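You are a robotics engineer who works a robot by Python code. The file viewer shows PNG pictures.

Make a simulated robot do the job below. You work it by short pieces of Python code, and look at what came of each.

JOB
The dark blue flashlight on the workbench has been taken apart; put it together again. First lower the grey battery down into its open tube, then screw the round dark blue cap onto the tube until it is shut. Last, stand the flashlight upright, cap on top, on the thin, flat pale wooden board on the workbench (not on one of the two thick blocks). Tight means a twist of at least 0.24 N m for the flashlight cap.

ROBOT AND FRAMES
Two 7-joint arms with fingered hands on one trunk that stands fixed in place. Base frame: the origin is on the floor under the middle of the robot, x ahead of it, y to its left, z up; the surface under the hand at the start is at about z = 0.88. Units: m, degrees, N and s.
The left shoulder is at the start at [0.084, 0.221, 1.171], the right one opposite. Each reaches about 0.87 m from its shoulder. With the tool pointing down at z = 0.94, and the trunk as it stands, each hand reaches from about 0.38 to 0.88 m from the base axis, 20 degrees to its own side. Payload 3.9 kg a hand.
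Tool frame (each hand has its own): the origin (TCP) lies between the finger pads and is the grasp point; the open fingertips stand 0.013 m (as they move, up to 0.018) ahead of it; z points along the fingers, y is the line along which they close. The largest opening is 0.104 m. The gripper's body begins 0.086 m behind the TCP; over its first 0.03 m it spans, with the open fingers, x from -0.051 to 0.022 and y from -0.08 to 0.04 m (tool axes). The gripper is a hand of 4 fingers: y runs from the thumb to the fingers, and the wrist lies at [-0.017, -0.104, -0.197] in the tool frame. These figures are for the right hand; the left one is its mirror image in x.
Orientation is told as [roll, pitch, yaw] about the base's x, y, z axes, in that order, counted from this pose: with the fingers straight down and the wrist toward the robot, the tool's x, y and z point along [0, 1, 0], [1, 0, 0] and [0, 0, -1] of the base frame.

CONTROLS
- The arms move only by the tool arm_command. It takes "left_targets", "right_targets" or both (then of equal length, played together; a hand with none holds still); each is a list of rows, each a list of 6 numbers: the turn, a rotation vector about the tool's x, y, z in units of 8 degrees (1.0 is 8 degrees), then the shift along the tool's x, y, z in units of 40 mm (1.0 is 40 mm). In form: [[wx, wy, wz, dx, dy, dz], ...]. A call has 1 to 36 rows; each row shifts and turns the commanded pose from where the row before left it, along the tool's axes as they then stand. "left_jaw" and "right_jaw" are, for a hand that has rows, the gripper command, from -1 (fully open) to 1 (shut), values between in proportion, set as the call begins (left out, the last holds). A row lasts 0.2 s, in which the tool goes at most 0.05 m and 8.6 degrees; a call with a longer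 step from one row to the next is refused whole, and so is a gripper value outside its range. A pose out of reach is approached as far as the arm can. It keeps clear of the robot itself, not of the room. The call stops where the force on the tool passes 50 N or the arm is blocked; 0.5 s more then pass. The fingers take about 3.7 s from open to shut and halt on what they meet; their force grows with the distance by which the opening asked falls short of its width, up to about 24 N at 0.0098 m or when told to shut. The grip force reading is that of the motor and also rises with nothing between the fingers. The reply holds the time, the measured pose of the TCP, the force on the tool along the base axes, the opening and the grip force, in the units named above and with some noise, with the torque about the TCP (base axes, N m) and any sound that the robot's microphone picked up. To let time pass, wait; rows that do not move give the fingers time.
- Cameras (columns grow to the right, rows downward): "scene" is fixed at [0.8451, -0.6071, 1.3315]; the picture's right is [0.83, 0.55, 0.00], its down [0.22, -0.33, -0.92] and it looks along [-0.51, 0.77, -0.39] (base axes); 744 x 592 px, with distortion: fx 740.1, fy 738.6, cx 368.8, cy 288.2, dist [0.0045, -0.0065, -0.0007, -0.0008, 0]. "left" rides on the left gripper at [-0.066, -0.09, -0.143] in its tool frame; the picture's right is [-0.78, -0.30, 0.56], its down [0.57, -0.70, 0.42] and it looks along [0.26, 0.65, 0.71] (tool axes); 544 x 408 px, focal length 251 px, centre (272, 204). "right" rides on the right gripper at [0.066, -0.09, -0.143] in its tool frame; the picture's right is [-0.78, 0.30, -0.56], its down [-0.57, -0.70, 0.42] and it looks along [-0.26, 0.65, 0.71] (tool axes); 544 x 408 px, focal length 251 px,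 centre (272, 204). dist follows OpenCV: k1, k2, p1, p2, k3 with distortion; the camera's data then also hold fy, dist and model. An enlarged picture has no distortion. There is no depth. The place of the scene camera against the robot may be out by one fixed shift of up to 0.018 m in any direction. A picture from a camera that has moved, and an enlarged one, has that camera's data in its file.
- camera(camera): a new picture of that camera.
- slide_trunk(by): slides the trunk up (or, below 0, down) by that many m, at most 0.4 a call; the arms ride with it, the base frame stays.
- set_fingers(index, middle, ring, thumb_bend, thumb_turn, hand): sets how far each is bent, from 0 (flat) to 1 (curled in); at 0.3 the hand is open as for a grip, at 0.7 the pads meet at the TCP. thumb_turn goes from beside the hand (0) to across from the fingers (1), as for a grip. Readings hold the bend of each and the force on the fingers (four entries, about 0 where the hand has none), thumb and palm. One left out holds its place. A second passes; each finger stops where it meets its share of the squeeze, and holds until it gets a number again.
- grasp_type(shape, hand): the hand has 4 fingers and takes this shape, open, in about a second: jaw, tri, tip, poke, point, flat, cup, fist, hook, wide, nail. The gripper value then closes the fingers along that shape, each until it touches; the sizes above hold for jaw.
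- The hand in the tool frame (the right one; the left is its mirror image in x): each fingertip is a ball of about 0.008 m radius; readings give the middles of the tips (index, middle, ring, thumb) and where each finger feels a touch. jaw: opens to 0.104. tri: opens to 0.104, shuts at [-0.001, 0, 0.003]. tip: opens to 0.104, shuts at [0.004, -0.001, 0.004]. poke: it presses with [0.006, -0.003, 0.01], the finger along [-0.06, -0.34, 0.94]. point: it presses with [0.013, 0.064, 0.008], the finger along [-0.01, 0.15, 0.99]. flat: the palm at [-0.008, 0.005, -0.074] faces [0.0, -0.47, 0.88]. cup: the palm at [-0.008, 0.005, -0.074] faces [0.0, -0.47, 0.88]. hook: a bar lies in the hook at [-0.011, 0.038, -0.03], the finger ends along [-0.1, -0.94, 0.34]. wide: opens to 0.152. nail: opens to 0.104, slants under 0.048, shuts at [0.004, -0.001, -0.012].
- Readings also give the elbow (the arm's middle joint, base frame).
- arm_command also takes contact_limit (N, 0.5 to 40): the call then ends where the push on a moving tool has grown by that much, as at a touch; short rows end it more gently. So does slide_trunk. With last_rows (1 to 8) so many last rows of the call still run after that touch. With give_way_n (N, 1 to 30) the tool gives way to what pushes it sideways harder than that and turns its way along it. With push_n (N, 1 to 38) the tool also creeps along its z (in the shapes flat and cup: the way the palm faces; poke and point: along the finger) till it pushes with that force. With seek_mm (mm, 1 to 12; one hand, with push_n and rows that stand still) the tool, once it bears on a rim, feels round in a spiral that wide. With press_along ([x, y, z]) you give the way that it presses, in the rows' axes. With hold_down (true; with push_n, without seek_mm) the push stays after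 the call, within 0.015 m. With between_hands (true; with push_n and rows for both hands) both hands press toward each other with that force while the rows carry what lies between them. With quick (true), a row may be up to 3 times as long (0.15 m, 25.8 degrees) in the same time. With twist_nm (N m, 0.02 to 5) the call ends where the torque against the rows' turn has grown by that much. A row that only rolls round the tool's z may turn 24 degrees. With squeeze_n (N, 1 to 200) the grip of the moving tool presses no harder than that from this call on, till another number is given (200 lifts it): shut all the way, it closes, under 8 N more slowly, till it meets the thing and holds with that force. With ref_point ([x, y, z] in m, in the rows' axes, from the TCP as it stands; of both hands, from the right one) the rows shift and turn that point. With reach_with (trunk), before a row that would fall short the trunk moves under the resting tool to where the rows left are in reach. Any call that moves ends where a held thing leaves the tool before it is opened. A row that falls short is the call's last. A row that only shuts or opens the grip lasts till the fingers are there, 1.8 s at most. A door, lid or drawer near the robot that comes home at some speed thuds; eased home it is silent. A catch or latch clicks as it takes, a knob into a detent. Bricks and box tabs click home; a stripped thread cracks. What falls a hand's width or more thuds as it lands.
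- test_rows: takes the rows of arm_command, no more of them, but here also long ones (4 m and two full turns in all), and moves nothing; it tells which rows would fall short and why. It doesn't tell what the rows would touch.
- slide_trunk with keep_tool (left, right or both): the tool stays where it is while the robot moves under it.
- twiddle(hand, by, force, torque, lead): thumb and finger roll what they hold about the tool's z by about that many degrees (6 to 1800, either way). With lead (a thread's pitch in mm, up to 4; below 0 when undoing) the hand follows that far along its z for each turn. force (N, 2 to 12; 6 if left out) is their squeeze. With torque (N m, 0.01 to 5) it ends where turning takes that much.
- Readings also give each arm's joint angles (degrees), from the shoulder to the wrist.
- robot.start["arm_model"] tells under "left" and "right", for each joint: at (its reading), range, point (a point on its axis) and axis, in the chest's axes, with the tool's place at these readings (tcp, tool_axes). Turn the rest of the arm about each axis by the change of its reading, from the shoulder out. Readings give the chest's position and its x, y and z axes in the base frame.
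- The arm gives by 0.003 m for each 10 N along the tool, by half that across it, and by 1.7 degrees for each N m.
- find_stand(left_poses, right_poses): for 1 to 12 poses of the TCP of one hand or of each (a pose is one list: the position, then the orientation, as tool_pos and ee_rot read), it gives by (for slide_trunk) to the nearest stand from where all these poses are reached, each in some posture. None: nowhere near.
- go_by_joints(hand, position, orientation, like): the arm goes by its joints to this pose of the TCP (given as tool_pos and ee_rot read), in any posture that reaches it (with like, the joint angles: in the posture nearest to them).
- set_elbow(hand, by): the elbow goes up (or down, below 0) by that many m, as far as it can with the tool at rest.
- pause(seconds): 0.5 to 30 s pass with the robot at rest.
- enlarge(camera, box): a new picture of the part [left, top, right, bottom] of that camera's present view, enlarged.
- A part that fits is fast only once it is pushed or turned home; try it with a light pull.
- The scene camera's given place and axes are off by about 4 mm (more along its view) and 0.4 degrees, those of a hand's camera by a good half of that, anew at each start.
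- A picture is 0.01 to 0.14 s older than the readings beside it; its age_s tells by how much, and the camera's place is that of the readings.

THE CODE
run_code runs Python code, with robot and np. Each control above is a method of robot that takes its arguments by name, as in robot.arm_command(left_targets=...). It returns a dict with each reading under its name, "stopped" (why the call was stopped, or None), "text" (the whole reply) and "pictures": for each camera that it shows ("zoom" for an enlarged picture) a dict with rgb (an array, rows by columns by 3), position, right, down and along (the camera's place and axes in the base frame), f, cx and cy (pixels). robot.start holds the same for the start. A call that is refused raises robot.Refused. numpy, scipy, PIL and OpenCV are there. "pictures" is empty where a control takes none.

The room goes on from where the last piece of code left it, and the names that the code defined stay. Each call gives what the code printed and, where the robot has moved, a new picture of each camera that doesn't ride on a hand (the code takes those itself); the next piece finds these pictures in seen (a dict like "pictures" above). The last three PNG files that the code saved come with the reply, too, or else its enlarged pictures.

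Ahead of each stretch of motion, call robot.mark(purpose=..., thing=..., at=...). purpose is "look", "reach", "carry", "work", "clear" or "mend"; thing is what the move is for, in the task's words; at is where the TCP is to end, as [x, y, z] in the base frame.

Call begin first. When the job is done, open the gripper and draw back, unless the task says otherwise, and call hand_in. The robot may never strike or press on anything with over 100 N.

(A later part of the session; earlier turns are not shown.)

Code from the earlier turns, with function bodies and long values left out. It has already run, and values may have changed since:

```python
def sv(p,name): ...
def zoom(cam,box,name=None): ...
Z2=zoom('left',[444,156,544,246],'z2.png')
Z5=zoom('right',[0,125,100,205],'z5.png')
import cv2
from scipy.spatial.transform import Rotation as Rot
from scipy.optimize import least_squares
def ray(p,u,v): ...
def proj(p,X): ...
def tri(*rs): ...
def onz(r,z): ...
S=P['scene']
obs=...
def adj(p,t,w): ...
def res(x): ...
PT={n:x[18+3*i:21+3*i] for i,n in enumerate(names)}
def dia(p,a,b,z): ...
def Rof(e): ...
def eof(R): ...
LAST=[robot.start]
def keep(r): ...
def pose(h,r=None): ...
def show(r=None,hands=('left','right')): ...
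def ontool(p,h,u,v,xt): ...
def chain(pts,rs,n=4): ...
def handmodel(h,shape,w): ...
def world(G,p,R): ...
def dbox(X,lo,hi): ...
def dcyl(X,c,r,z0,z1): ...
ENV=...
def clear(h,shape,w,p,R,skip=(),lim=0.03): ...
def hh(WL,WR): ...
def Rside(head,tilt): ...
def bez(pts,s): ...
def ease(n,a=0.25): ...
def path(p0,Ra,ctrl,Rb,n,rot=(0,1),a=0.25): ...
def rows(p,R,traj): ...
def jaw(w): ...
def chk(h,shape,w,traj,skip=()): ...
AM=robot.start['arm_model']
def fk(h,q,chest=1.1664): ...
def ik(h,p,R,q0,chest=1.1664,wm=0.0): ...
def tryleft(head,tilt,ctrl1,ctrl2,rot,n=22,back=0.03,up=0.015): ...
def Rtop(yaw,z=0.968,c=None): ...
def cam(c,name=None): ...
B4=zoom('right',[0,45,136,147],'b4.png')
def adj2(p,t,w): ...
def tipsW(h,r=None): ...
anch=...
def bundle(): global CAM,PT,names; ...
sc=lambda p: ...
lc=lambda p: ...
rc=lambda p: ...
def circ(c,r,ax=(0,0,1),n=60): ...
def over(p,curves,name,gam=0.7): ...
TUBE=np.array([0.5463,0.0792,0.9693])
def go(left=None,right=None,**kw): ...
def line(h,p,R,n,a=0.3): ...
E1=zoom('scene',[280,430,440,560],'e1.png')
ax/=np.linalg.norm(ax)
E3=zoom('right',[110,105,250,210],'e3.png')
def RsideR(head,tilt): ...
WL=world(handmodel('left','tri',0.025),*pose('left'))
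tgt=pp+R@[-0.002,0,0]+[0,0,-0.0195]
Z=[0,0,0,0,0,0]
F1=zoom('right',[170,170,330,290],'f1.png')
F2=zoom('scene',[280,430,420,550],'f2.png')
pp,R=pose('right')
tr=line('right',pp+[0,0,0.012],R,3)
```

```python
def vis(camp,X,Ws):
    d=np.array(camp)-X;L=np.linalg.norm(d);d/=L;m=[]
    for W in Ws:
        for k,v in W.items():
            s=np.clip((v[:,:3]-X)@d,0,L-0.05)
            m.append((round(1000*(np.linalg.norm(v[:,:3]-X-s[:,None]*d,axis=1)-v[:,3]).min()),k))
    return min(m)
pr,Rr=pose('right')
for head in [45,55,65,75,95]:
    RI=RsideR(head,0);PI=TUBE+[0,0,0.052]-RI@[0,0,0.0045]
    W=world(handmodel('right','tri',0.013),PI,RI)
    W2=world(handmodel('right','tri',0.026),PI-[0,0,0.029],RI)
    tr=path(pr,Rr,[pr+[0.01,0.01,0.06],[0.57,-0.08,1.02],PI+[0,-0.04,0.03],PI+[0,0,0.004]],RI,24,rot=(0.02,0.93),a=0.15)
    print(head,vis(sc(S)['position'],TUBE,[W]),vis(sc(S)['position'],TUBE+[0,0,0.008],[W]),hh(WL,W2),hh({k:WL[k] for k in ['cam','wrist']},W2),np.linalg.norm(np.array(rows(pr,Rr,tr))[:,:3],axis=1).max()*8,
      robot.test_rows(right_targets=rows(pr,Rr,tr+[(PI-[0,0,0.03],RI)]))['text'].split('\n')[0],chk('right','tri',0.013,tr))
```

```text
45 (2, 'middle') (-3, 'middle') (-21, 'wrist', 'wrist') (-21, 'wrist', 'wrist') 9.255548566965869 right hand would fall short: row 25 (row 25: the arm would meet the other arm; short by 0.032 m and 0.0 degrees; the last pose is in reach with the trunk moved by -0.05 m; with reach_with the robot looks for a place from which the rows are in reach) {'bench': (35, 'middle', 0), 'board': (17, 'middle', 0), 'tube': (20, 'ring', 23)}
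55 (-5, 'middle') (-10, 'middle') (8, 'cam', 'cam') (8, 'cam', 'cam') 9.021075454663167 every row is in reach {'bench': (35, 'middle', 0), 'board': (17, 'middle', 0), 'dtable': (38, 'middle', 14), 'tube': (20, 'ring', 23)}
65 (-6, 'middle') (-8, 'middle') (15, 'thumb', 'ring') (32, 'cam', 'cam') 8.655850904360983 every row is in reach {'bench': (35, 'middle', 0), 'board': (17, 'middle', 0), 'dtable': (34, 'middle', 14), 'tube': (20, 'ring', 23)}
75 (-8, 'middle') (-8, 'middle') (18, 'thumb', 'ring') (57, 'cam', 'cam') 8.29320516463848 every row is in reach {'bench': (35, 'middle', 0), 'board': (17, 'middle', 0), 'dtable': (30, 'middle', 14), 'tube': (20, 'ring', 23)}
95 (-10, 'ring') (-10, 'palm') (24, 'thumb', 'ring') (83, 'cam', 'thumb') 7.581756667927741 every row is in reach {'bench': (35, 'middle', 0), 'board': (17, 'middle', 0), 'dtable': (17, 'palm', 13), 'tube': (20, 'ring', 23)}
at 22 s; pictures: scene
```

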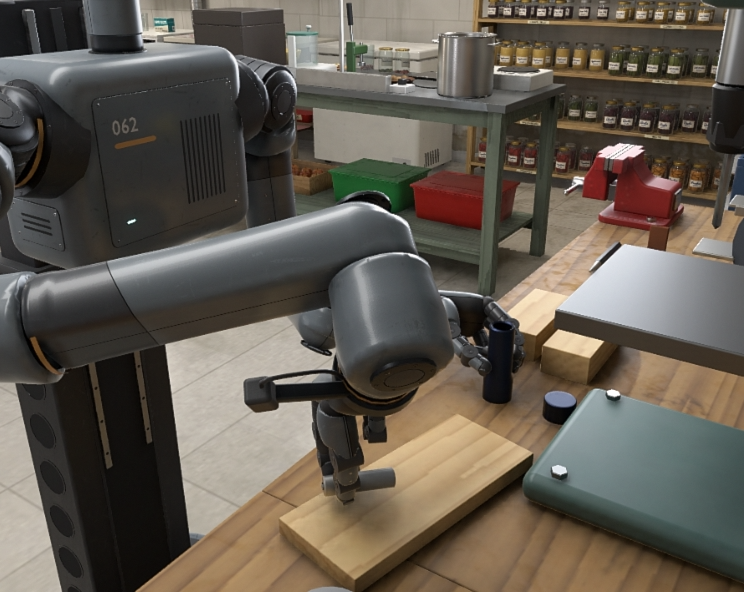

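```python
G_pose=pose('right')
RI=RsideR(85,0);PI=TUBE+[0,0,0.056]-RI@[0,-0.0007,0.0048]
tr=path(pr,Rr,[pr+[0.005,0.01,0.06],[0.555,-0.08,1.02],PI+[0,-0.04,0.025],PI],RI,25,rot=(0.02,0.93),a=0.15)
c=chk('right','tri',0.013,tr);print(c,min(hh(WL,world(handmodel('right','tri',0.013),*x)) for x in tr))
bc={e:round(1000*min((f(np.array([p+R@[-s,0,0.005] for s in np.linspace(-0.01,0.038,6)]))-0.011).min() for p,R in tr)) for e,f in ENV.items()}
print(bc)
t=robot.test_rows(right_targets=rows(pr,Rr,tr));print(t['text'])
if 'every row' in t['text'] and min(v[0] for v in c.values())>15:
    robot.mark(purpose='carry',thing='grey battery',at=[float(v) for v in PI-[0,0,0.033]])
    r=go(right=tr);show();print(PI)
    D1=zoom('left',[270,110,430,270],'d1.png');D2=zoom('right',[170,170,370,370],'d2.png');D3=zoom('scene',[430,250,580,410],'d3.png')
```

```text
{'bench': (34, 'middle', 0), 'board': (17, 'middle', 0), 'dtable': (31, 'ring', 13), 'tube': (21, 'ring', 24)} (49, 'thumb', 'ring')
{'bench': 31, 'dtable': 99, 'dbase': 96, 'chuck': 181, 'dhead': 301, 'blockA': 95, 'blockB': 109, 'board': 13, 'tube': 5, 'button': 42}
every row is in reach
right fingertips at the last pose, as now bent (base frame): [[0.559, 0.076, 1.034], [0.559, 0.076, 1.015], [0.535, 0.01, 0.996], [0.53, 0.077, 1.026]]
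t 27.4 stopped None chest [0.0006, 0.0005, 1.1655]
left {'tool_pos': [0.5431, 0.0823, 0.9247], 'ee_rot': [-71.0, -0.1, 59.9], 'wrist_force': [-0.1, 0.0, 1.1], 'moment': [0.02, -0.01, -0.01], 'width': 0.0238, 'gripper_force': 9.3, 'shape': 'tri', 'bend': [0.62, 0.62, 1.0, 0.6, 1.0], 'finger forces': [3.0, 5.6, 0.1, 0.1, 8.4, 0.1], 'fingertips': [[-0.0079, 0.0179, 0.004], [0.0118, 0.0185, 0.0026], [0.03, -0.005, -0.0637], [-0.0005, -0.023, 0.0033]], 'touch': [[-0.0086, 0.0125, 0.0023], [0.0111, 0.0145, 0.003], None, [-0.0016, -0.0176, 0.0039]], 'joint angles': [-8.1, 12.9, -38.7, 116.0, -56.2, -54.0, 141.2], 'elbow': [0.0477, 0.2716, 0.8811]}
right {'tool_pos': [0.5463, 0.0745, 1.0258], 'ee_rot': [90.0, 0.0, -4.6], 'wrist_force': [-1.1, -0.1, -0.5], 'moment': [0.0, -0.01, 0.01], 'width': 0.0121, 'gripper_force': 6.0, 'shape': 'tri', 'bend': [0.65, 0.65, 1.0, 0.65, 1.0], 'finger forces': [3.0, 3.0, 0.0, 0.0, 6.0, 0.0], 'fingertips': [[0.0084, 0.0145, 0.0039], [-0.0115, 0.0136, 0.0037], [-0.0302, -0.0053, -0.064], [-0.0011, -0.015, 0.0035]], 'touch': [[0.0078, 0.0083, 0.004], [-0.0113, 0.0085, 0.0041], None, [0.001, -0.009, 0.0033]], 'joint angles': [53.1, 57.9, -64.3, 120.6, 154.2, 23.1, 8.1], 'elbow': [0.2842, -0.418, 1.0987]}
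left_touch [[-0.0086, 0.0125, 0.0023], [0.0111, 0.0145, 0.003], None, [-0.0016, -0.0176, 0.0039]]
right_touch [[0.0078, 0.0083, 0.004], [-0.0113, 0.0085, 0.0041], None, [0.001, -0.009, 0.0033]]
right joints allow a turn about the tool's z of [170.0, -20.0]
[0.54657899 0.07435726 1.0253    ]
left [270, 110, 430, 270] (408, 544, 3) 641.1 73.1 239.7
right [170, 170, 370, 370] (408, 544, 3) 512.9 276.1 69.4
scene [430, 250, 580, 410] (590, 744, 3) 2722.0 -129.2 140.7
at 27 s; pictures: scene, d1.png, d2.png, d3.png
```

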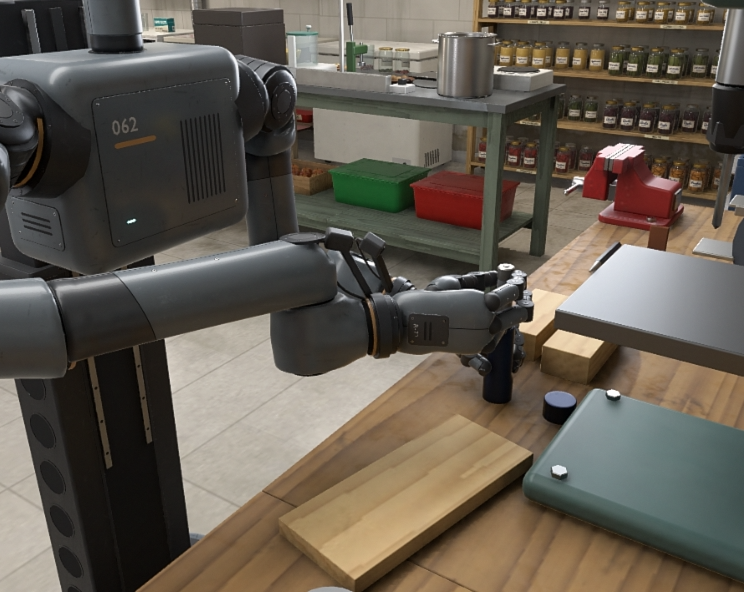

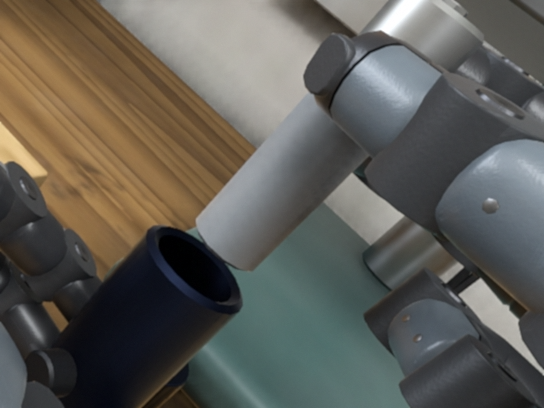

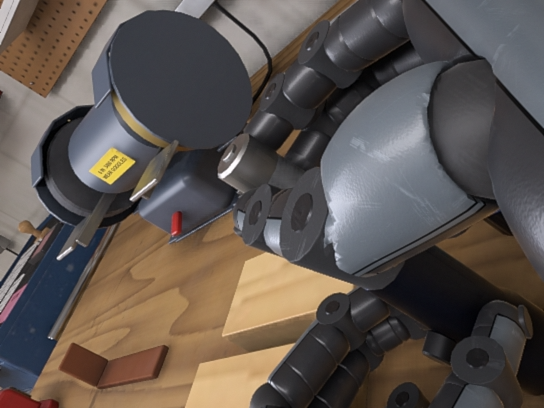

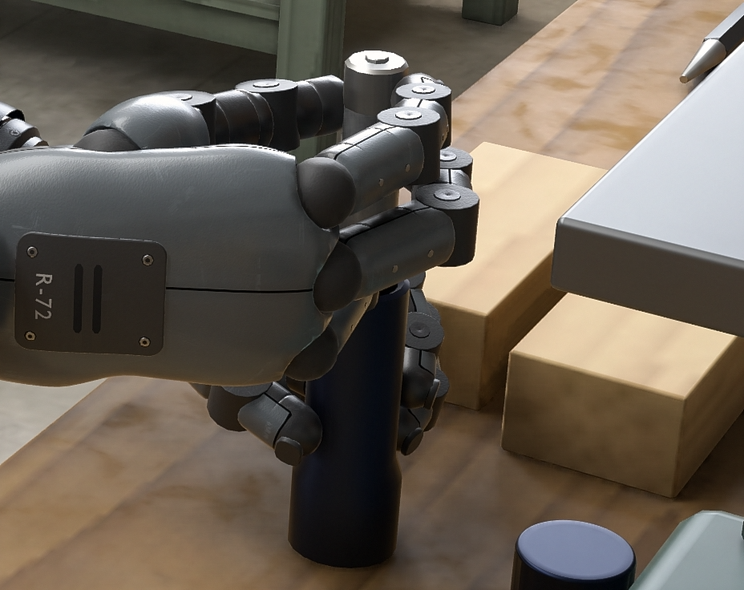

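```python
H1=zoom('left',[320,80,480,240],'h1.png')
H2=zoom('scene',[465,255,555,355],'h2.png')
H3=zoom('right',[230,215,320,285],'h3.png')
T0=np.array([0.5464,0.0795,0.9693])
cs=[circ(T0,0.0107),circ(T0-[0,0,0.0015],0.0143)]+[circ(T0+[0,0,z],0.009) for z in (0.011,0.035,0.072)]
over(lc(H1),cs,'o1.png');over(sc(H2),cs,'o2.png');over(rc(H3),cs,'o3.png')
```

```text
left [320, 80, 480, 240] (408, 544, 3) 641.1 -54.4 316.2
scene [465, 255, 555, 355] (590, 744, 3) 4355.3 -459.1 195.6
right [230, 215, 320, 285] (408, 544, 3) 1465.4 254.5 -64.1
at 27 s; pictures: o1.png, o2.png, o3.png
```

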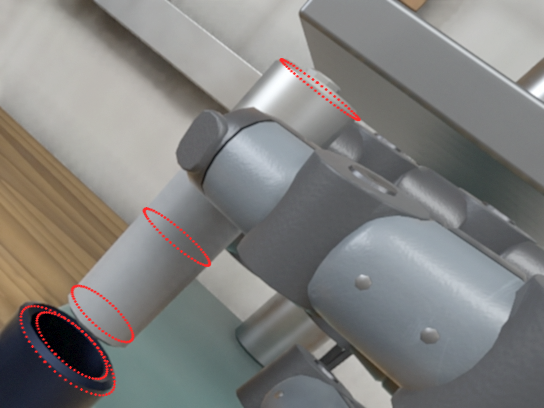

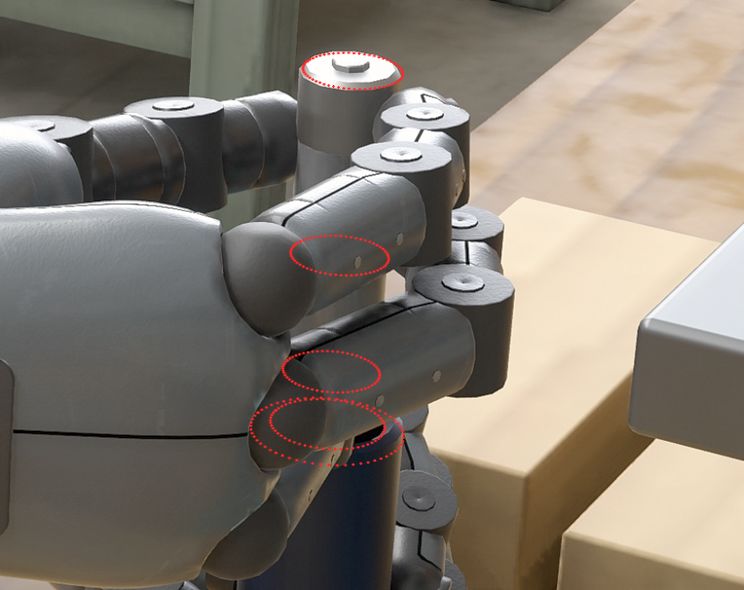

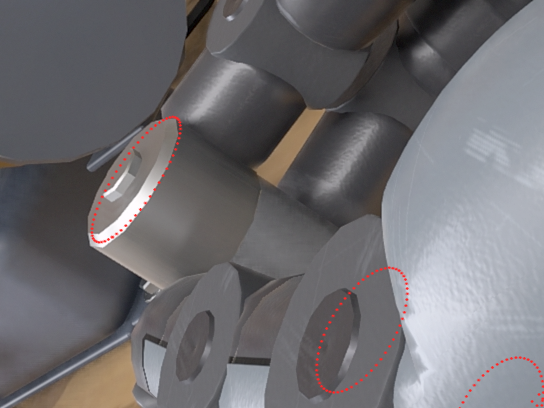

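```python
pp,R=pose('right')
r=go(right=line('right',pp+[0.0002,0,-0.0355],R,9),contact_limit=2.5);show(hands=['right'])
D1=zoom('left',[270,130,430,290],'d1.png');D3=zoom('scene',[430,250,580,410],'d3.png')
```

```text
t 28.9 stopped stopped in row 5 (right hand): the force on the tool changed by as much as was asked; the commanded pose now lies on the row's line, as far along as the tool got chest [0.0005, 0.0005, 1.1654]
right {'tool_pos': [0.544, 0.0734, 1.0166], 'ee_rot': [90.0, 0.0, -4.6], 'wrist_force': [-0.4, 0.1, -1.2], 'moment': [0.01, 0.03, 0.0], 'width': 0.0136, 'gripper_force': 5.6, 'shape': 'tri', 'bend': [0.66, 0.65, 1.0, 0.65, 1.0], 'finger forces': [3.3, 2.3, 0.1, 0.1, 5.7, 0.0], 'fingertips': [[0.0086, 0.0127, 0.0041], [-0.0115, 0.0136, 0.0037], [-0.0302, -0.0053, -0.064], [-0.0005, -0.015, 0.003]], 'touch': [[0.0084, 0.0069, 0.0031], [-0.0113, 0.0082, 0.0044], None, [0.0003, -0.0095, 0.0032]], 'joint angles': [51.4, 57.2, -64.0, 120.2, 152.2, 22.7, 8.4], 'elbow': [0.2819, -0.4223, 1.09]}
left_touch [[-0.0087, 0.012, 0.0019], [0.0118, 0.0143, 0.0038], None, [-0.0001, -0.0172, 0.004]]
right_touch [[0.0084, 0.0069, 0.0031], [-0.0113, 0.0082, 0.0044], None, [0.0003, -0.0095, 0.0032]]
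right joints allow a turn about the tool's z of [170.0, -20.0]
stopped in row 5 (right hand) the force on the tool changed by as much as was asked; the commanded pose now lies on the row's line, as far along as the tool got
left [270, 130, 430, 290] (408, 544, 3) 641.1 73.1 188.7
scene [430, 250, 580, 410] (590, 744, 3) 2722.0 -129.2 140.7
at 29 s; pictures: scene, d1.png, d3.png
```

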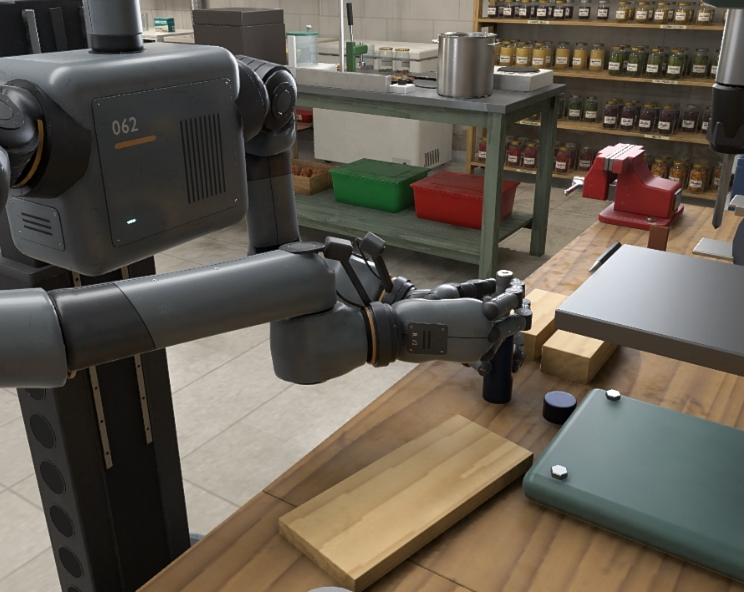

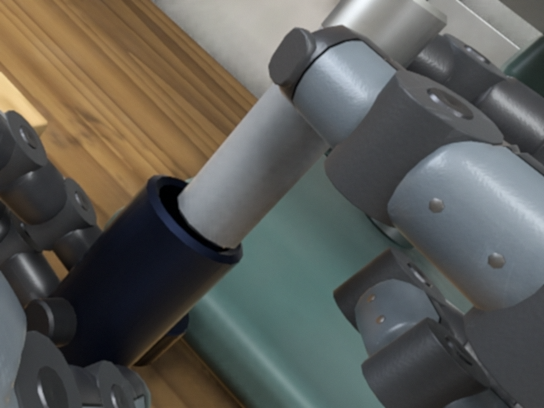

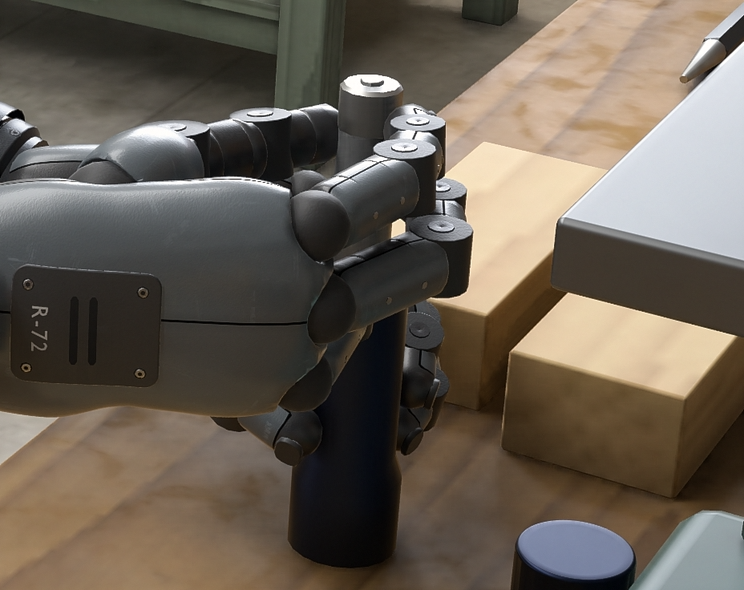

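```python
H1=zoom('left',[295,175,365,245],'h1.png')
H1b=zoom('left',[310,90,470,250])
H2=zoom('scene',[465,255,555,355],'h2.png')
Bb=T0+[-0.0025,-0.0012,0.003]
cs=[circ(T0,0.0107),circ(T0-[0,0,0.0015],0.0143)]+[circ(Bb+[0,0,z],0.009) for z in (0.001,0.035,0.0625)]
over(lc(H1),cs,'o1.png');over(sc(H2),cs,'o2.png');over(lc(H1b),cs,'o3.png')
```

```text
left [295, 175, 365, 245] (408, 544, 3) 1465.4 -66.1 169.0
left [310, 90, 470, 250] (408, 544, 3) 641.1 -28.9 290.7
scene [465, 255, 555, 355] (590, 744, 3) 4355.3 -459.1 195.6
at 29 s; pictures: o1.png, o2.png, o3.png
```

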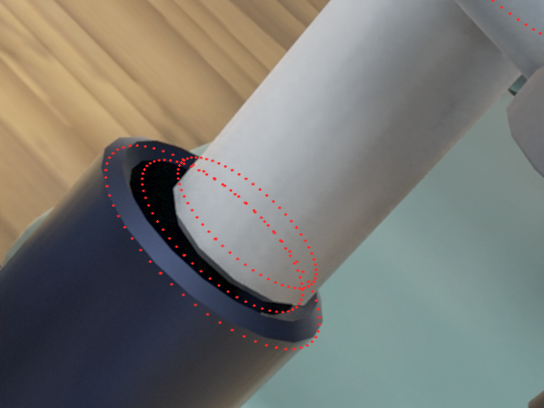

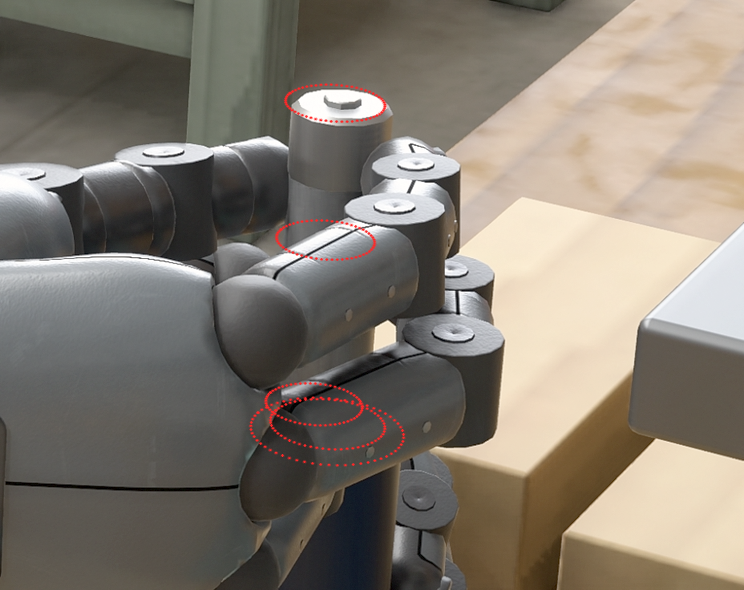

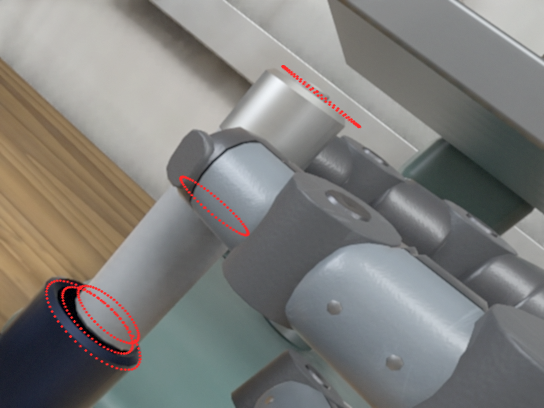

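```python
def fitcyl(edges,pts,z0,x0,r0,rs=0.0003):
    # axis: c + (a,b,1)*(z-z0); edges: rays tangent to the cylinder; pts: rays through the axis
    def f(x):
        c=np.array([x[0],x[1],z0]);a=np.array([x[2],x[3],1]);a/=np.linalg.norm(a);out=[]
        for o,d in edges:
            n=np.cross(a,d);n/=np.linalg.norm(n);out.append((abs((o-c)@n)-x[4])/0.0002)
        for o,d in pts:
            n=np.cross(a,d);n/=np.linalg.norm(n);out.append((o-c)@n/0.0002)
        return out+[(x[4]-r0)/rs]
    s=least_squares(f,[x0[0],x0[1],0,0,r0],x_scale=0.001)
    print('fit',s.x[:2].round(4),'lean',np.degrees(s.x[2:4]).round(2),'r',s.x[4].round(4),'res',np.round(s.fun,1))
    return s.x
xb=fitcyl([ray(lc(H1),180,180),ray(lc(H1),328,0),ray(lc(H1),312,298),ray(lc(H1),515,72),ray(lc(H1b),267,71),ray(lc(H1b),347,129),ray(sc(H2),290,120),ray(sc(H2),287,215),ray(sc(H2),392,120),ray(sc(H2),372,345)],[ray(sc(H2),343,100)],0.9693,T0,0.009)
xt=fitcyl([ray(lc(H1),102,152),ray(lc(H1),0,284),ray(lc(H1),317,335),ray(lc(H1),243,408),ray(sc(D3),289,530),ray(sc(D3),398,535)][:4]+[ray(sc(H2),399,490),ray(sc(H2),392,585)],[ray(sc(D3),343,533),ray(sc(D3),346,478),ray(lc(H1),215,237)],0.9693,T0,0.0143)
```

```text
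fit [0.5455 0.0774] lean [-0.59  2.25] r 0.009 res [-0.8  0.7  1.3 -3.1  0.3  2.2  1.6 -2.   0.6 -0.9 -0.  -0. ]
fit [0.5461 0.0799] lean [-0.77  2.35] r 0.0146 res [ 0.9 -0.4  0.3 -0.7 -0.1  0.7 -0.6  1.1 -0.8  0.9]
at 29 s; pictures: none, as the robot has not moved
```

```python
pp,R=pose('right')
a=pp+[0.0009,0.0025,0.0]
tr=[(a,R),(a,R),(a+[0,0,-0.001],R),(a+[0,0,-0.002],R),(a+[0,0,-0.0035],R),(a+[0,0,-0.005],R)]+path(a+[0,0,-0.005],R,[a+[0.0002,-0.0008,-0.0265]],R,6)
r=go(right=tr,contact_limit=2.5);show(hands=['right'])
D1=zoom('left',[270,130,430,290],'d1.png');D3=zoom('scene',[430,250,580,410],'d3.png')
```

```text
t 31.6 stopped None chest [0.0006, 0.0006, 1.1655]
right {'tool_pos': [0.5458, 0.0747, 0.9897], 'ee_rot': [90.0, -0.1, -4.6], 'wrist_force': [0.0, -1.0, -0.7], 'moment': [-0.01, 0.01, -0.01], 'width': 0.0136, 'gripper_force': 6.3, 'shape': 'tri', 'bend': [0.66, 0.65, 1.0, 0.65, 1.0], 'finger forces': [3.3, 2.4, 0.1, 0.0, 5.7, 0.0], 'fingertips': [[0.0086, 0.0127, 0.0041], [-0.0115, 0.0136, 0.0037], [-0.0302, -0.0053, -0.064], [-0.0005, -0.015, 0.003]], 'touch': [[0.0079, 0.0077, 0.0037], [-0.0106, 0.0079, 0.0035], None, [0.0002, -0.0083, 0.0028]], 'joint angles': [47.0, 54.4, -63.2, 117.9, 146.4, 21.4, 9.5], 'elbow': [0.2724, -0.4159, 1.0677]}
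left_touch [[-0.0075, 0.0122, 0.0024], [0.0114, 0.0143, 0.0044], None, [-0.0011, -0.0173, 0.004]]
right_touch [[0.0079, 0.0077, 0.0037], [-0.0106, 0.0079, 0.0035], None, [0.0002, -0.0083, 0.0028]]
right joints allow a turn about the tool's z of [170.0, -10.0]
left [270, 130, 430, 290] (408, 544, 3) 641.1 73.1 188.7
scene [430, 250, 580, 410] (590, 744, 3) 2722.0 -129.2 140.7
at 32 s; pictures: scene, d1.png, d3.png
```

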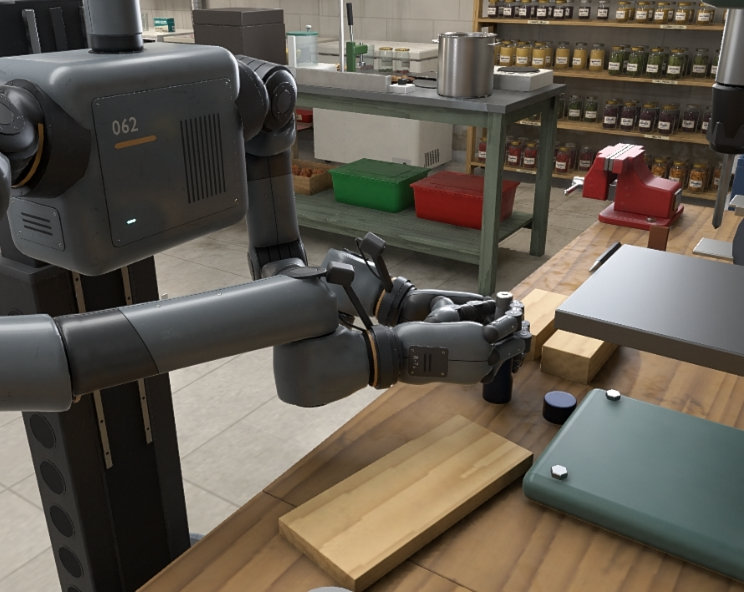

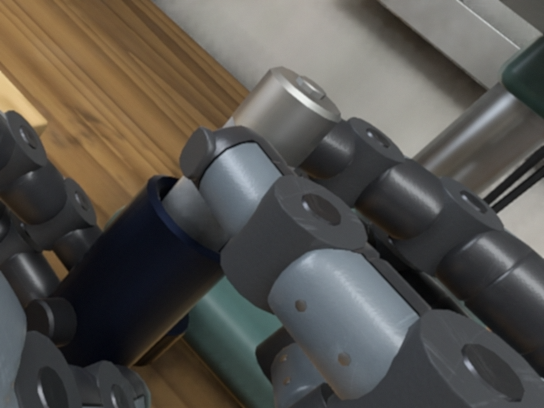

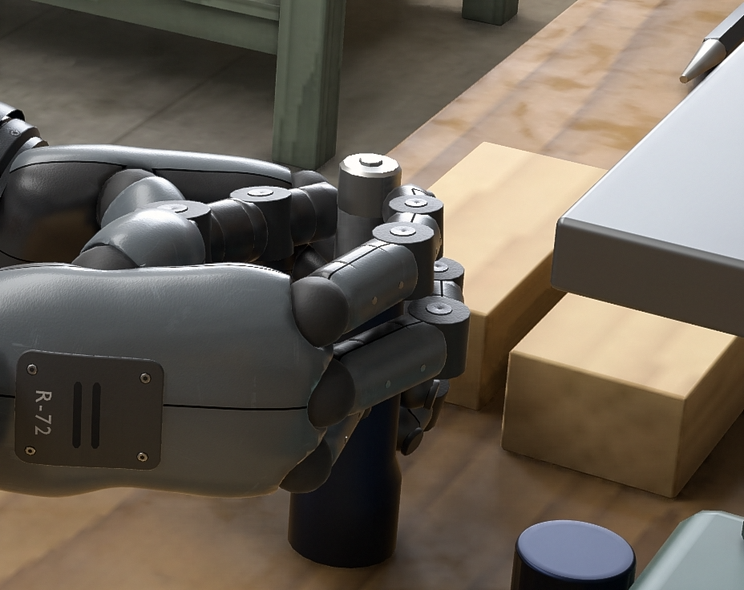

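```python
robot.mark(purpose='clear',thing='grey battery',at=[float(v) for v in pose('right')[0]])
r=keep(robot.arm_command(right_targets=[Z],right_jaw=jaw(0.028)));show(hands=['right']);print(r['text'][-300:])
D1=zoom('left',[270,130,430,290],'d1.png')
def fk2(h,q,chest=1.1655):
    m=AM[h];T=np.eye(4);pts=[];axs=[]
    for i in range(7):
        a=np.array(m['axis'][i]);a=a/np.linalg.norm(a);c=np.array(m['point'][i])
        pts.append(T[:3,:3]@c+T[:3,3]+[0,0,chest]);axs.append(T[:3,:3]@a)
        Q=cv2.Rodrigues(a*np.radians(q[i]-m['at'][i]))[0]
        M=np.eye(4);M[:3,:3]=Q;M[:3,3]=c-Q@c;T=T@M
    return np.array(pts),np.array(axs)
pts,axs=fk2('right',r['right_joint angles']);print(pts[3:],axs[3:])
K=zoom('scene',[200,220,560,440])
cs=[circ(pts[5]+axs[5]*s,0.045,axs[5]) for s in (-0.045,0.04,0.09)]+[circ(pts[5]+axs[6]*s,0.04,axs[6]) for s in (0.04,-0.055,-0.075)]
over(sc(K),cs,'o1.png')
```

```text
t 33.1 stopped None chest [0.0005, 0.0006, 1.1654]
right {'tool_pos': [0.5458, 0.0747, 0.9898], 'ee_rot': [90.0, -0.1, -4.6], 'wrist_force': [0.4, 0.2, 0.1], 'mean force': [-0.04, -0.24, -0.39], 'moment': [0.0, -0.03, -0.02], 'width': 0.0273, 'gripper_force': 0.1, 'shape': 'tri', 'bend': [0.59, 0.59, 0.95, 0.6, 1.0], 'finger forces': [0.1, 0.1, 0.0, 0.1, 0.0, 0.1], 'fingertips': [[0.0092, 0.0216, 0.0046], [-0.0108, 0.0226, 0.0038], [-0.0295, -0.0069, -0.0553], [-0.0014, -0.0224, 0.0035]], 'joint angles': [47.0, 54.4, -63.3, 117.9, 146.5, 21.4, 9.5], 'elbow': [0.2724, -0.4159, 1.0677]}
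left_mean force [0.22, 0.28, 0.39]
left_touch [[-0.0077, 0.0113, 0.0016], [0.0106, 0.0142, 0.0046], None, [0.0, -0.016, 0.0043]]
right_mean force [-0.04, -0.24, -0.39]
right joints allow a turn about the tool's z of [170.0, -10.0]
, 54.4, -63.3, 117.9, 146.5, 21.4, 9.5]
right_elbow: [0.2724, -0.4159, 1.0677]
right joints allow a turn about the tool's z of: [170.0, -10.0]
trunk travel left (down, up): [-0.619, 0.321]
chest position: [0.0005, 0.0006, 1.1654]
chest axes: [[1.0, 0.0, -0.0001], [0.0, 1.0, 0.0], [0.0001, 0.0, 1.0]]
left [270, 130, 430, 290] (408, 544, 3) 641.1 73.1 188.7
[[ 0.27416224 -0.41477785  1.06611423]
 [ 0.33719367 -0.32285275  1.04705995]
 [ 0.42530277 -0.11271177  0.97239279]
 [ 0.46176188 -0.07155896  0.9723778 ]] [[ 4.10371922e-01 -9.40054301e-02  9.07060012e-01]
 [ 3.47541456e-01  9.35726688e-01 -6.02536383e-02]
 [ 1.23067152e-01 -1.09331737e-01 -9.86357464e-01]
 [ 6.62746910e-01  7.48843395e-01 -3.20769848e-04]]
scene [200, 220, 560, 440] (590, 744, 3) 1529.3 348.5 208.3
at 33 s; pictures: scene, d1.png, o1.png
```

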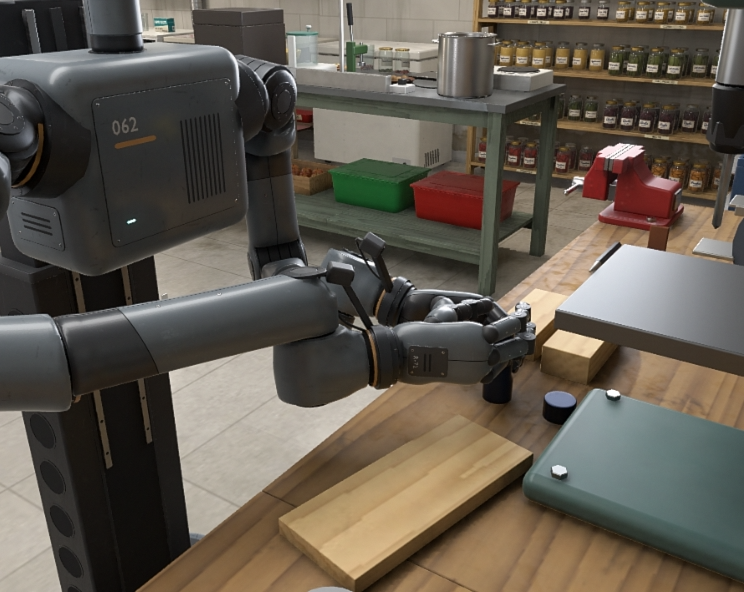

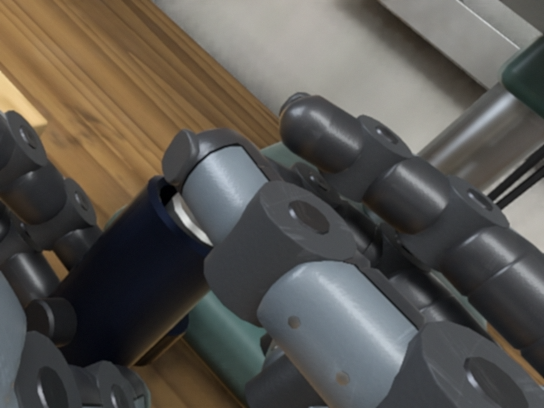

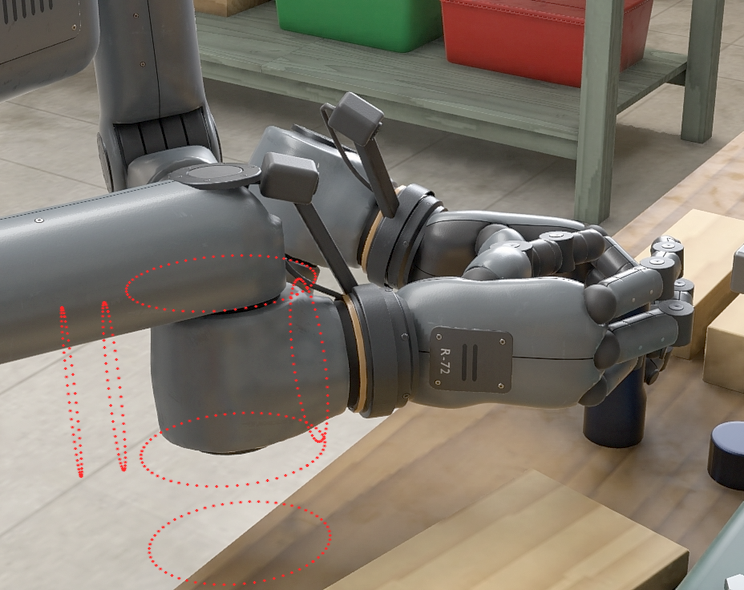

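```python
TUBE=np.array([0.5462,0.0798,0.9693]);CAP=np.array([0.6203,0.0786,0.9006])
print('base front',[onz(ray(rc(Z5),*a),0.8795) for a in [(35,168),(200,263),(440,403)]],[onz(ray(lc(Z2),*a),0.8795) for a in [(80,142),(250,36)]],[onz(ray(rc(B4),*a),0.8795) for a in [(100,292),(195,403)]])
print('bolt bottom',[onz(ray(rc(B4),172,116),z) for z in (0.906,0.908,0.91)],onz(ray(rc(B4),171,96),0.9143))
ENV['dtable']=lambda X:dbox(X,[0.656,-0.075,1.058],[0.86,0.115,1.08])
ENV['dbase']=lambda X:dbox(X,[0.654,-0.062,0.86],[0.95,0.109,0.898])-0.012
ENV['blockA']=lambda X:dbox(X,[0.565,0.160,0.88],[0.626,0.30,0.916])
ENV['blockB']=lambda X:dbox(X,[0.49,0.180,0.88],[0.55,0.32,0.916])
_hm=handmodel
def handmodel(h,shape,w):
    G=_hm(h,shape,w);s=-1 if h=='left' else 1
    G['wrist']=np.array(chain([(-0.017*s,-0.064,-0.144),(-0.017*s,-0.104,-0.197),(-0.017*s,-0.113,-0.209)],[0.038,0.042,0.042]))
    G['cam']=np.array(chain([(0.066*s,-0.095,-0.15),(0.01*s,-0.07,-0.15)],[0.025,0.01]))
    return G
WL=world(handmodel('left','tri',0.025),*pose('left'))
def capgrasp(yaw,lean,dz=0.0085):
    R=Rof([0,0,yaw])@Rot.from_rotvec([0,-np.radians(lean),0]).as_matrix()
    return CAP+[0,0,-dz]-R@[-0.0007,0.0005,0.0037],R
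for yaw in [80,85,90,95]:
  for lean in [8,12,16,20]:
    p,R=capgrasp(yaw,lean)
    print(yaw,lean,clear('right','tri',0.044,p,R),hh(WL,world(handmodel('right','tri',0.044),p,R)))
p,R=capgrasp(90,15)
for q0 in ([53,54,-41,92,90,-90,-30],[60,30,-60,92,80,-70,-20],[70,50,-50,92,100,-70,-20]):
    q,e=ik('right',p,R,np.array(q0,float));pts,axs=fk2('right',q);print(q.round(),round(e,1),pts[[3,5]].round(3),(pts[5]-0.07*axs[5]).round(3))
```

```text
base front [array([0.645 , 0.1126, 0.8795]), array([0.6456, 0.0704, 0.8795]), array([0.646 , 0.0035, 0.8795])] [array([0.6468, 0.1061, 0.8795]), array([0.6469, 0.0448, 0.8795])] [array([0.644 , 0.079 , 0.8795]), array([0.6444, 0.0488, 0.8795])]
bolt bottom [array([0.6687, 0.0963, 0.906 ]), array([0.6678, 0.0944, 0.908 ]), array([0.6669, 0.0925, 0.91  ])] [0.6675 0.0933 0.9143]
80 8 {'bench': (2, 'index'), 'dtable': (16, 'wrist'), 'dbase': (-3, 'middle'), 'blockA': (18, 'middle'), 'tube': (30, 'palm')} (30, 'index', 'index')
80 12 {'bench': (1, 'index'), 'dtable': (26, 'wrist'), 'dbase': (-3, 'middle'), 'blockA': (17, 'middle'), 'tube': (23, 'palm')} (27, 'index', 'index')
80 16 {'bench': (1, 'index'), 'dbase': (-2, 'middle'), 'blockA': (16, 'middle'), 'tube': (16, 'palm')} (22, 'index', 'index')
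80 20 {'bench': (0, 'index'), 'dbase': (-2, 'middle'), 'blockA': (16, 'middle'), 'tube': (9, 'palm')} (17, 'index', 'index')
85 8 {'bench': (2, 'index'), 'dtable': (10, 'wrist'), 'dbase': (0, 'middle'), 'blockA': (16, 'middle'), 'tube': (29, 'palm')} (27, 'index', 'index')
85 12 {'bench': (1, 'index'), 'dtable': (21, 'wrist'), 'dbase': (0, 'middle'), 'blockA': (16, 'middle'), 'tube': (22, 'palm')} (23, 'index', 'index')
85 16 {'bench': (1, 'index'), 'dbase': (1, 'middle'), 'blockA': (15, 'middle'), 'tube': (16, 'palm')} (19, 'index', 'index')
85 20 {'bench': (0, 'index'), 'dbase': (1, 'middle'), 'blockA': (15, 'middle'), 'tube': (9, 'palm')} (14, 'index', 'index')
90 8 {'bench': (2, 'index'), 'dtable': (3, 'wrist'), 'dbase': (3, 'middle'), 'blockA': (15, 'middle'), 'tube': (28, 'palm')} (23, 'index', 'index')
90 12 {'bench': (1, 'index'), 'dtable': (15, 'wrist'), 'dbase': (3, 'middle'), 'blockA': (15, 'middle'), 'tube': (21, 'palm')} (19, 'index', 'index')
90 16 {'bench': (1, 'index'), 'dtable': (26, 'wrist'), 'dbase': (3, 'middle'), 'blockA': (15, 'middle'), 'tube': (15, 'palm')} (16, 'index', 'index')
90 20 {'bench': (0, 'index'), 'dbase': (3, 'middle'), 'blockA': (15, 'middle'), 'tube': (8, 'palm')} (11, 'index', 'index')
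95 8 {'bench': (2, 'index'), 'dtable': (-4, 'wrist'), 'dbase': (6, 'middle'), 'blockA': (15, 'middle'), 'tube': (28, 'palm')} (20, 'index', 'index')
95 12 {'bench': (1, 'index'), 'dtable': (8, 'wrist'), 'dbase': (6, 'middle'), 'blockA': (15, 'middle'), 'tube': (21, 'palm')} (16, 'index', 'index')
95 16 {'bench': (1, 'index'), 'dtable': (19, 'wrist'), 'dbase': (6, 'middle'), 'blockA': (15, 'middle'), 'tube': (14, 'palm')} (12, 'index', 'index')
95 20 {'bench': (0, 'index'), 'dbase': (6, 'middle'), 'blockA': (15, 'middle'), 'tube': (7, 'palm')} (9, 'index', 'index')
[ 58.  26. -52.  86.  69. -61. -35.] 0.0 [[ 0.343 -0.28   1.05 ]
 [ 0.584 -0.026  1.089]] [0.523 0.006 1.098]
[ 62.  29. -58.  87.  74. -57. -34.] 0.0 [[ 0.35  -0.29   1.071]
 [ 0.584 -0.026  1.089]] [0.522 0.005 1.096]
[ 67.  32. -64.  87.  79. -52. -32.] 0.0 [[ 0.357 -0.296  1.096]
 [ 0.584 -0.026  1.089]] [0.521 0.003 1.095]
at 33 s; pictures: none, as the robot has not moved
```

```python
PC,RC=capgrasp(92,14)
pr,Rr=pose('right')
up=-RC[:,2]
tr=path(pr,Rr,[pr+[0,-0.005,0.05],PC+up*0.16+[-0.005,-0.005,0],PC+up*0.024],RC,26,rot=(0.03,0.62),a=0.12)
rr=rows(pr,Rr,tr)
print(np.linalg.norm(np.array(rr)[:,:3],axis=1).max()*8)
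print(chk('right','tri',0.046,tr),min(hh(WL,world(handmodel('right','tri',0.046),*x))+(i,) for i,x in enumerate(tr)))
print([clear('right','tri',0.046,*x,lim=0.1).get('tube') for x in tr])
print(robot.test_rows(right_targets=rows(pr,Rr,tr+[(PC,RC)]))['text'])
q=np.array(LAST[0]['right_joint angles'])
for i,(p,R) in enumerate(tr):
    q,e=ik('right',p,R,q)
    if i%3==1: pts,axs=fk2('right',q);print(i,p.round(3),q.round(),round(e,1),(pts[5]-0.07*axs[5]).round(3))
```

```text
9.448133401547588
{'board': (40, 'wrist', 0), 'tube': (11, 'middle', 0), 'button': (38, 'ring', 0), 'dtable': (9, 'palm', 9), 'dbase': (16, 'middle', 25), 'blockA': (24, 'middle', 25), 'bench': (24, 'index', 25)} (16, 'index', 'index', 22)
[(11, 'middle'), (14, 'middle'), (18, 'ring'), (24, 'ring'), (28, 'thumb'), (31, 'thumb'), (31, 'thumb'), (28, 'thumb'), (24, 'thumb'), (22, 'thumb'), (21, 'thumb'), (22, 'thumb'), (25, 'thumb'), (28, 'index'), (24, 'index'), (23, 'index'), (24, 'index'), (25, 'index'), (26, 'index'), (26, 'index'), (26, 'index'), (25, 'index'), (25, 'index'), (24, 'index'), (23, 'index'), (23, 'index')]
every row is in reach
right fingertips at the last pose, as now bent (base frame): [[0.61, 0.1, 0.889], [0.63, 0.1, 0.894], [0.635, 0.071, 0.955], [0.621, 0.055, 0.892]]
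1 [0.546 0.074 0.996] [ 48.  55. -64. 118. 147.  21.   9.] 0.0 [ 0.42  -0.107  1.048]
4 [0.55  0.072 1.015] [ 62.  61. -70. 114. 142.   4.   3.] 0.0 [ 0.456 -0.119  1.095]
7 [0.565 0.072 1.022] [ 72.  59. -71. 106. 133. -14.  -5.] 0.0 [ 0.497 -0.111  1.142]
10 [0.579 0.073 1.007] [ 79.  53. -74.  99. 123. -29. -16.] 0.0 [ 0.52  -0.079  1.171]
13 [0.588 0.074 0.989] [ 87.  47. -79.  96. 112. -38. -26.] 0.0 [ 0.515 -0.034  1.182]
16 [0.596 0.075 0.97 ] [ 91.  43. -84.  95. 103. -41. -31.] 0.0 [ 0.504 -0.004  1.17 ]
19 [0.603 0.076 0.95 ] [ 90.  41. -85.  93. 103. -40. -32.] 0.0 [ 0.512 -0.002  1.151]
22 [0.609 0.077 0.931] [ 88.  40. -86.  90. 102. -39. -34.] 0.0 [5.190e-01 1.000e-03 1.133e+00]
25 [0.613 0.078 0.919] [ 87.  38. -86.  89. 102. -38. -35.] 0.0 [0.523 0.002 1.122]
at 33 s; pictures: scene
```

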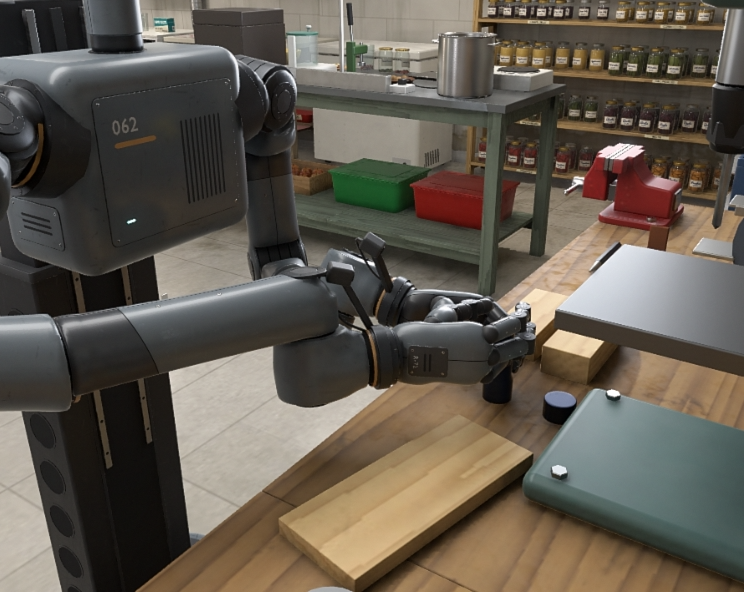

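```python
tr=path(pr,Rr,[pr+[-0.008,-0.005,0.035],[0.545,0.072,1.03],PC+up*0.13+[-0.002,0,0],PC+up*0.022],RC,27,rot=(0.02,0.62),a=0.1)
rr=rows(pr,Rr,tr)
m=np.linalg.norm(np.array(rr)[:,:3],axis=1).max()*8
c=chk('right','tri',0.046,tr[2:])
print(m,c,min(hh(WL,world(handmodel('right','tri',0.046),*x))+(i,) for i,x in enumerate(tr)))
t=robot.test_rows(right_targets=rows(pr,Rr,tr+[(PC,RC)]));print(t['text'])
if m<8.6 and 'every row' in t['text'] and min(v[0] for v in c.values())>=12:
    robot.mark(purpose='reach',thing='flashlight cap',at=[float(v) for v in PC])
    r=go(right=tr,right_jaw=jaw(0.044));show();print(tr[-1][0])
    J1=zoom('right',[130,170,330,320],'j1.png');J2=zoom('left',[230,130,410,310],'j2.png');J3=zoom('scene',[470,280,630,440],'j3.png')
```

```text
8.785638890250357 {'tube': (14, 'thumb', 8), 'dtable': (12, 'palm', 8), 'dbase': (14, 'middle', 24), 'blockA': (23, 'middle', 24), 'bench': (22, 'index', 24), 'board': (44, 'thumb', 24)} (16, 'index', 'index', 23)
every row is in reach
right fingertips at the last pose, as now bent (base frame): [[0.61, 0.1, 0.889], [0.63, 0.1, 0.894], [0.635, 0.071, 0.955], [0.621, 0.055, 0.893]]
at 33 s; pictures: scene
```

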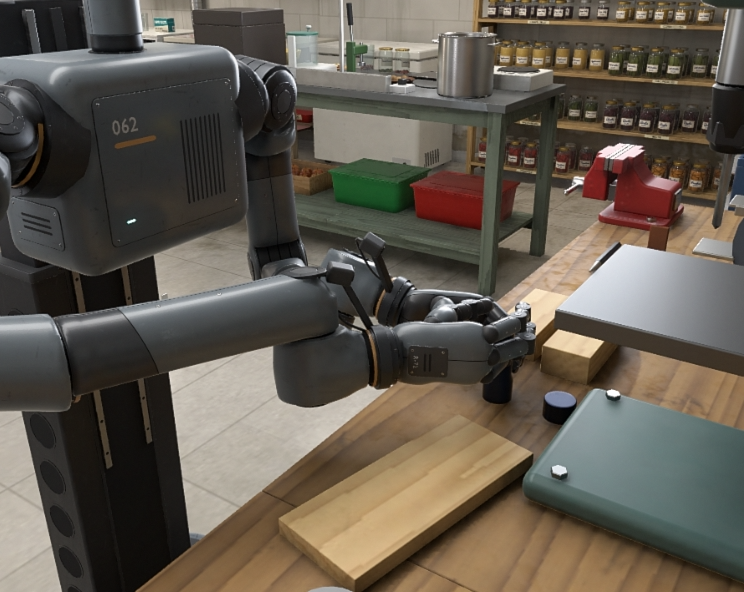

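```python
def ramp(s,a,b):
    t=np.clip((s-a)/(b-a),0,1);return 0.5*t+0.5*(3*t*t-2*t**3)
n=28
tp=path(pr,Rr,[pr+[-0.004,-0.005,0.04],[0.55,0.072,1.035],PC+up*0.14+[-0.002,0,0],PC+up*0.022],RC,n,a=0.1)
tr=[]
for i,(p,_) in enumerate(tp):
    s=(i+1)/n
    tr.append((p,Rof([90*(1-ramp(s,0.03,0.6)),0,-4.6+96.6*ramp(s,0.14,0.76)])@Rot.from_rotvec([0,-np.radians(14*ramp(s,0.05,0.5)),0]).as_matrix()))
rr=rows(pr,Rr,tr)
m=np.linalg.norm(np.array(rr)[:,:3],axis=1).max()*8
if m>8.5:
    tr2=[];prev=(pr,Rr)
    from scipy.spatial.transform import Slerp
    cost=np.maximum(1,np.linalg.norm(np.array(rr)[:,:3],axis=1)*8/8.2);u=np.r_[0,np.cumsum(cost)]
    N=int(np.ceil(u[-1]));uu=np.linspace(0,u[-1],N+1)[1:]
    Ps=np.array([pr]+[p for p,_ in tr]);sl=Slerp(u,Rot.from_matrix([Rr]+[R for _,R in tr]))
    tr=[(np.array([np.interp(v,u,Ps[:,k]) for k in range(3)]),sl(v).as_matrix()) for v in uu]
    rr=rows(pr,Rr,tr);m=np.linalg.norm(np.array(rr)[:,:3],axis=1).max()*8
c=chk('right','tri',0.046,tr[2:])
print(len(tr),m,c,min(hh(WL,world(handmodel('right','tri',0.046),*x))+(i,) for i,x in enumerate(tr)))
t=robot.test_rows(right_targets=rows(pr,Rr,tr+[(PC,RC)]));print(t['text'])
if m<8.6 and 'every row' in t['text'] and min(v[0] for v in c.values())>=12:
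    robot.mark(purpose='reach',thing='flashlight cap',at=[float(v) for v in PC])
    r=go(right=tr,right_jaw=jaw(0.044));show();print(tr[-1][0])
    J1=zoom('right',[130,170,330,320],'j1.png');J2=zoom('left',[230,130,410,310],'j2.png');J3=zoom('scene',[470,280,630,440],'j3.png')
```

```text
30 8.161317919877488 {'tube': (17, 'middle', 0), 'dtable': (10, 'middle', 8), 'dbase': (14, 'middle', 27), 'blockA': (23, 'middle', 27), 'bench': (22, 'index', 27), 'board': (44, 'thumb', 27)} (16, 'index', 'index', 26)
every row is in reach
right fingertips at the last pose, as now bent (base frame): [[0.61, 0.1, 0.889], [0.629, 0.1, 0.894], [0.635, 0.071, 0.955], [0.621, 0.055, 0.893]]
at 33 s; pictures: scene
```

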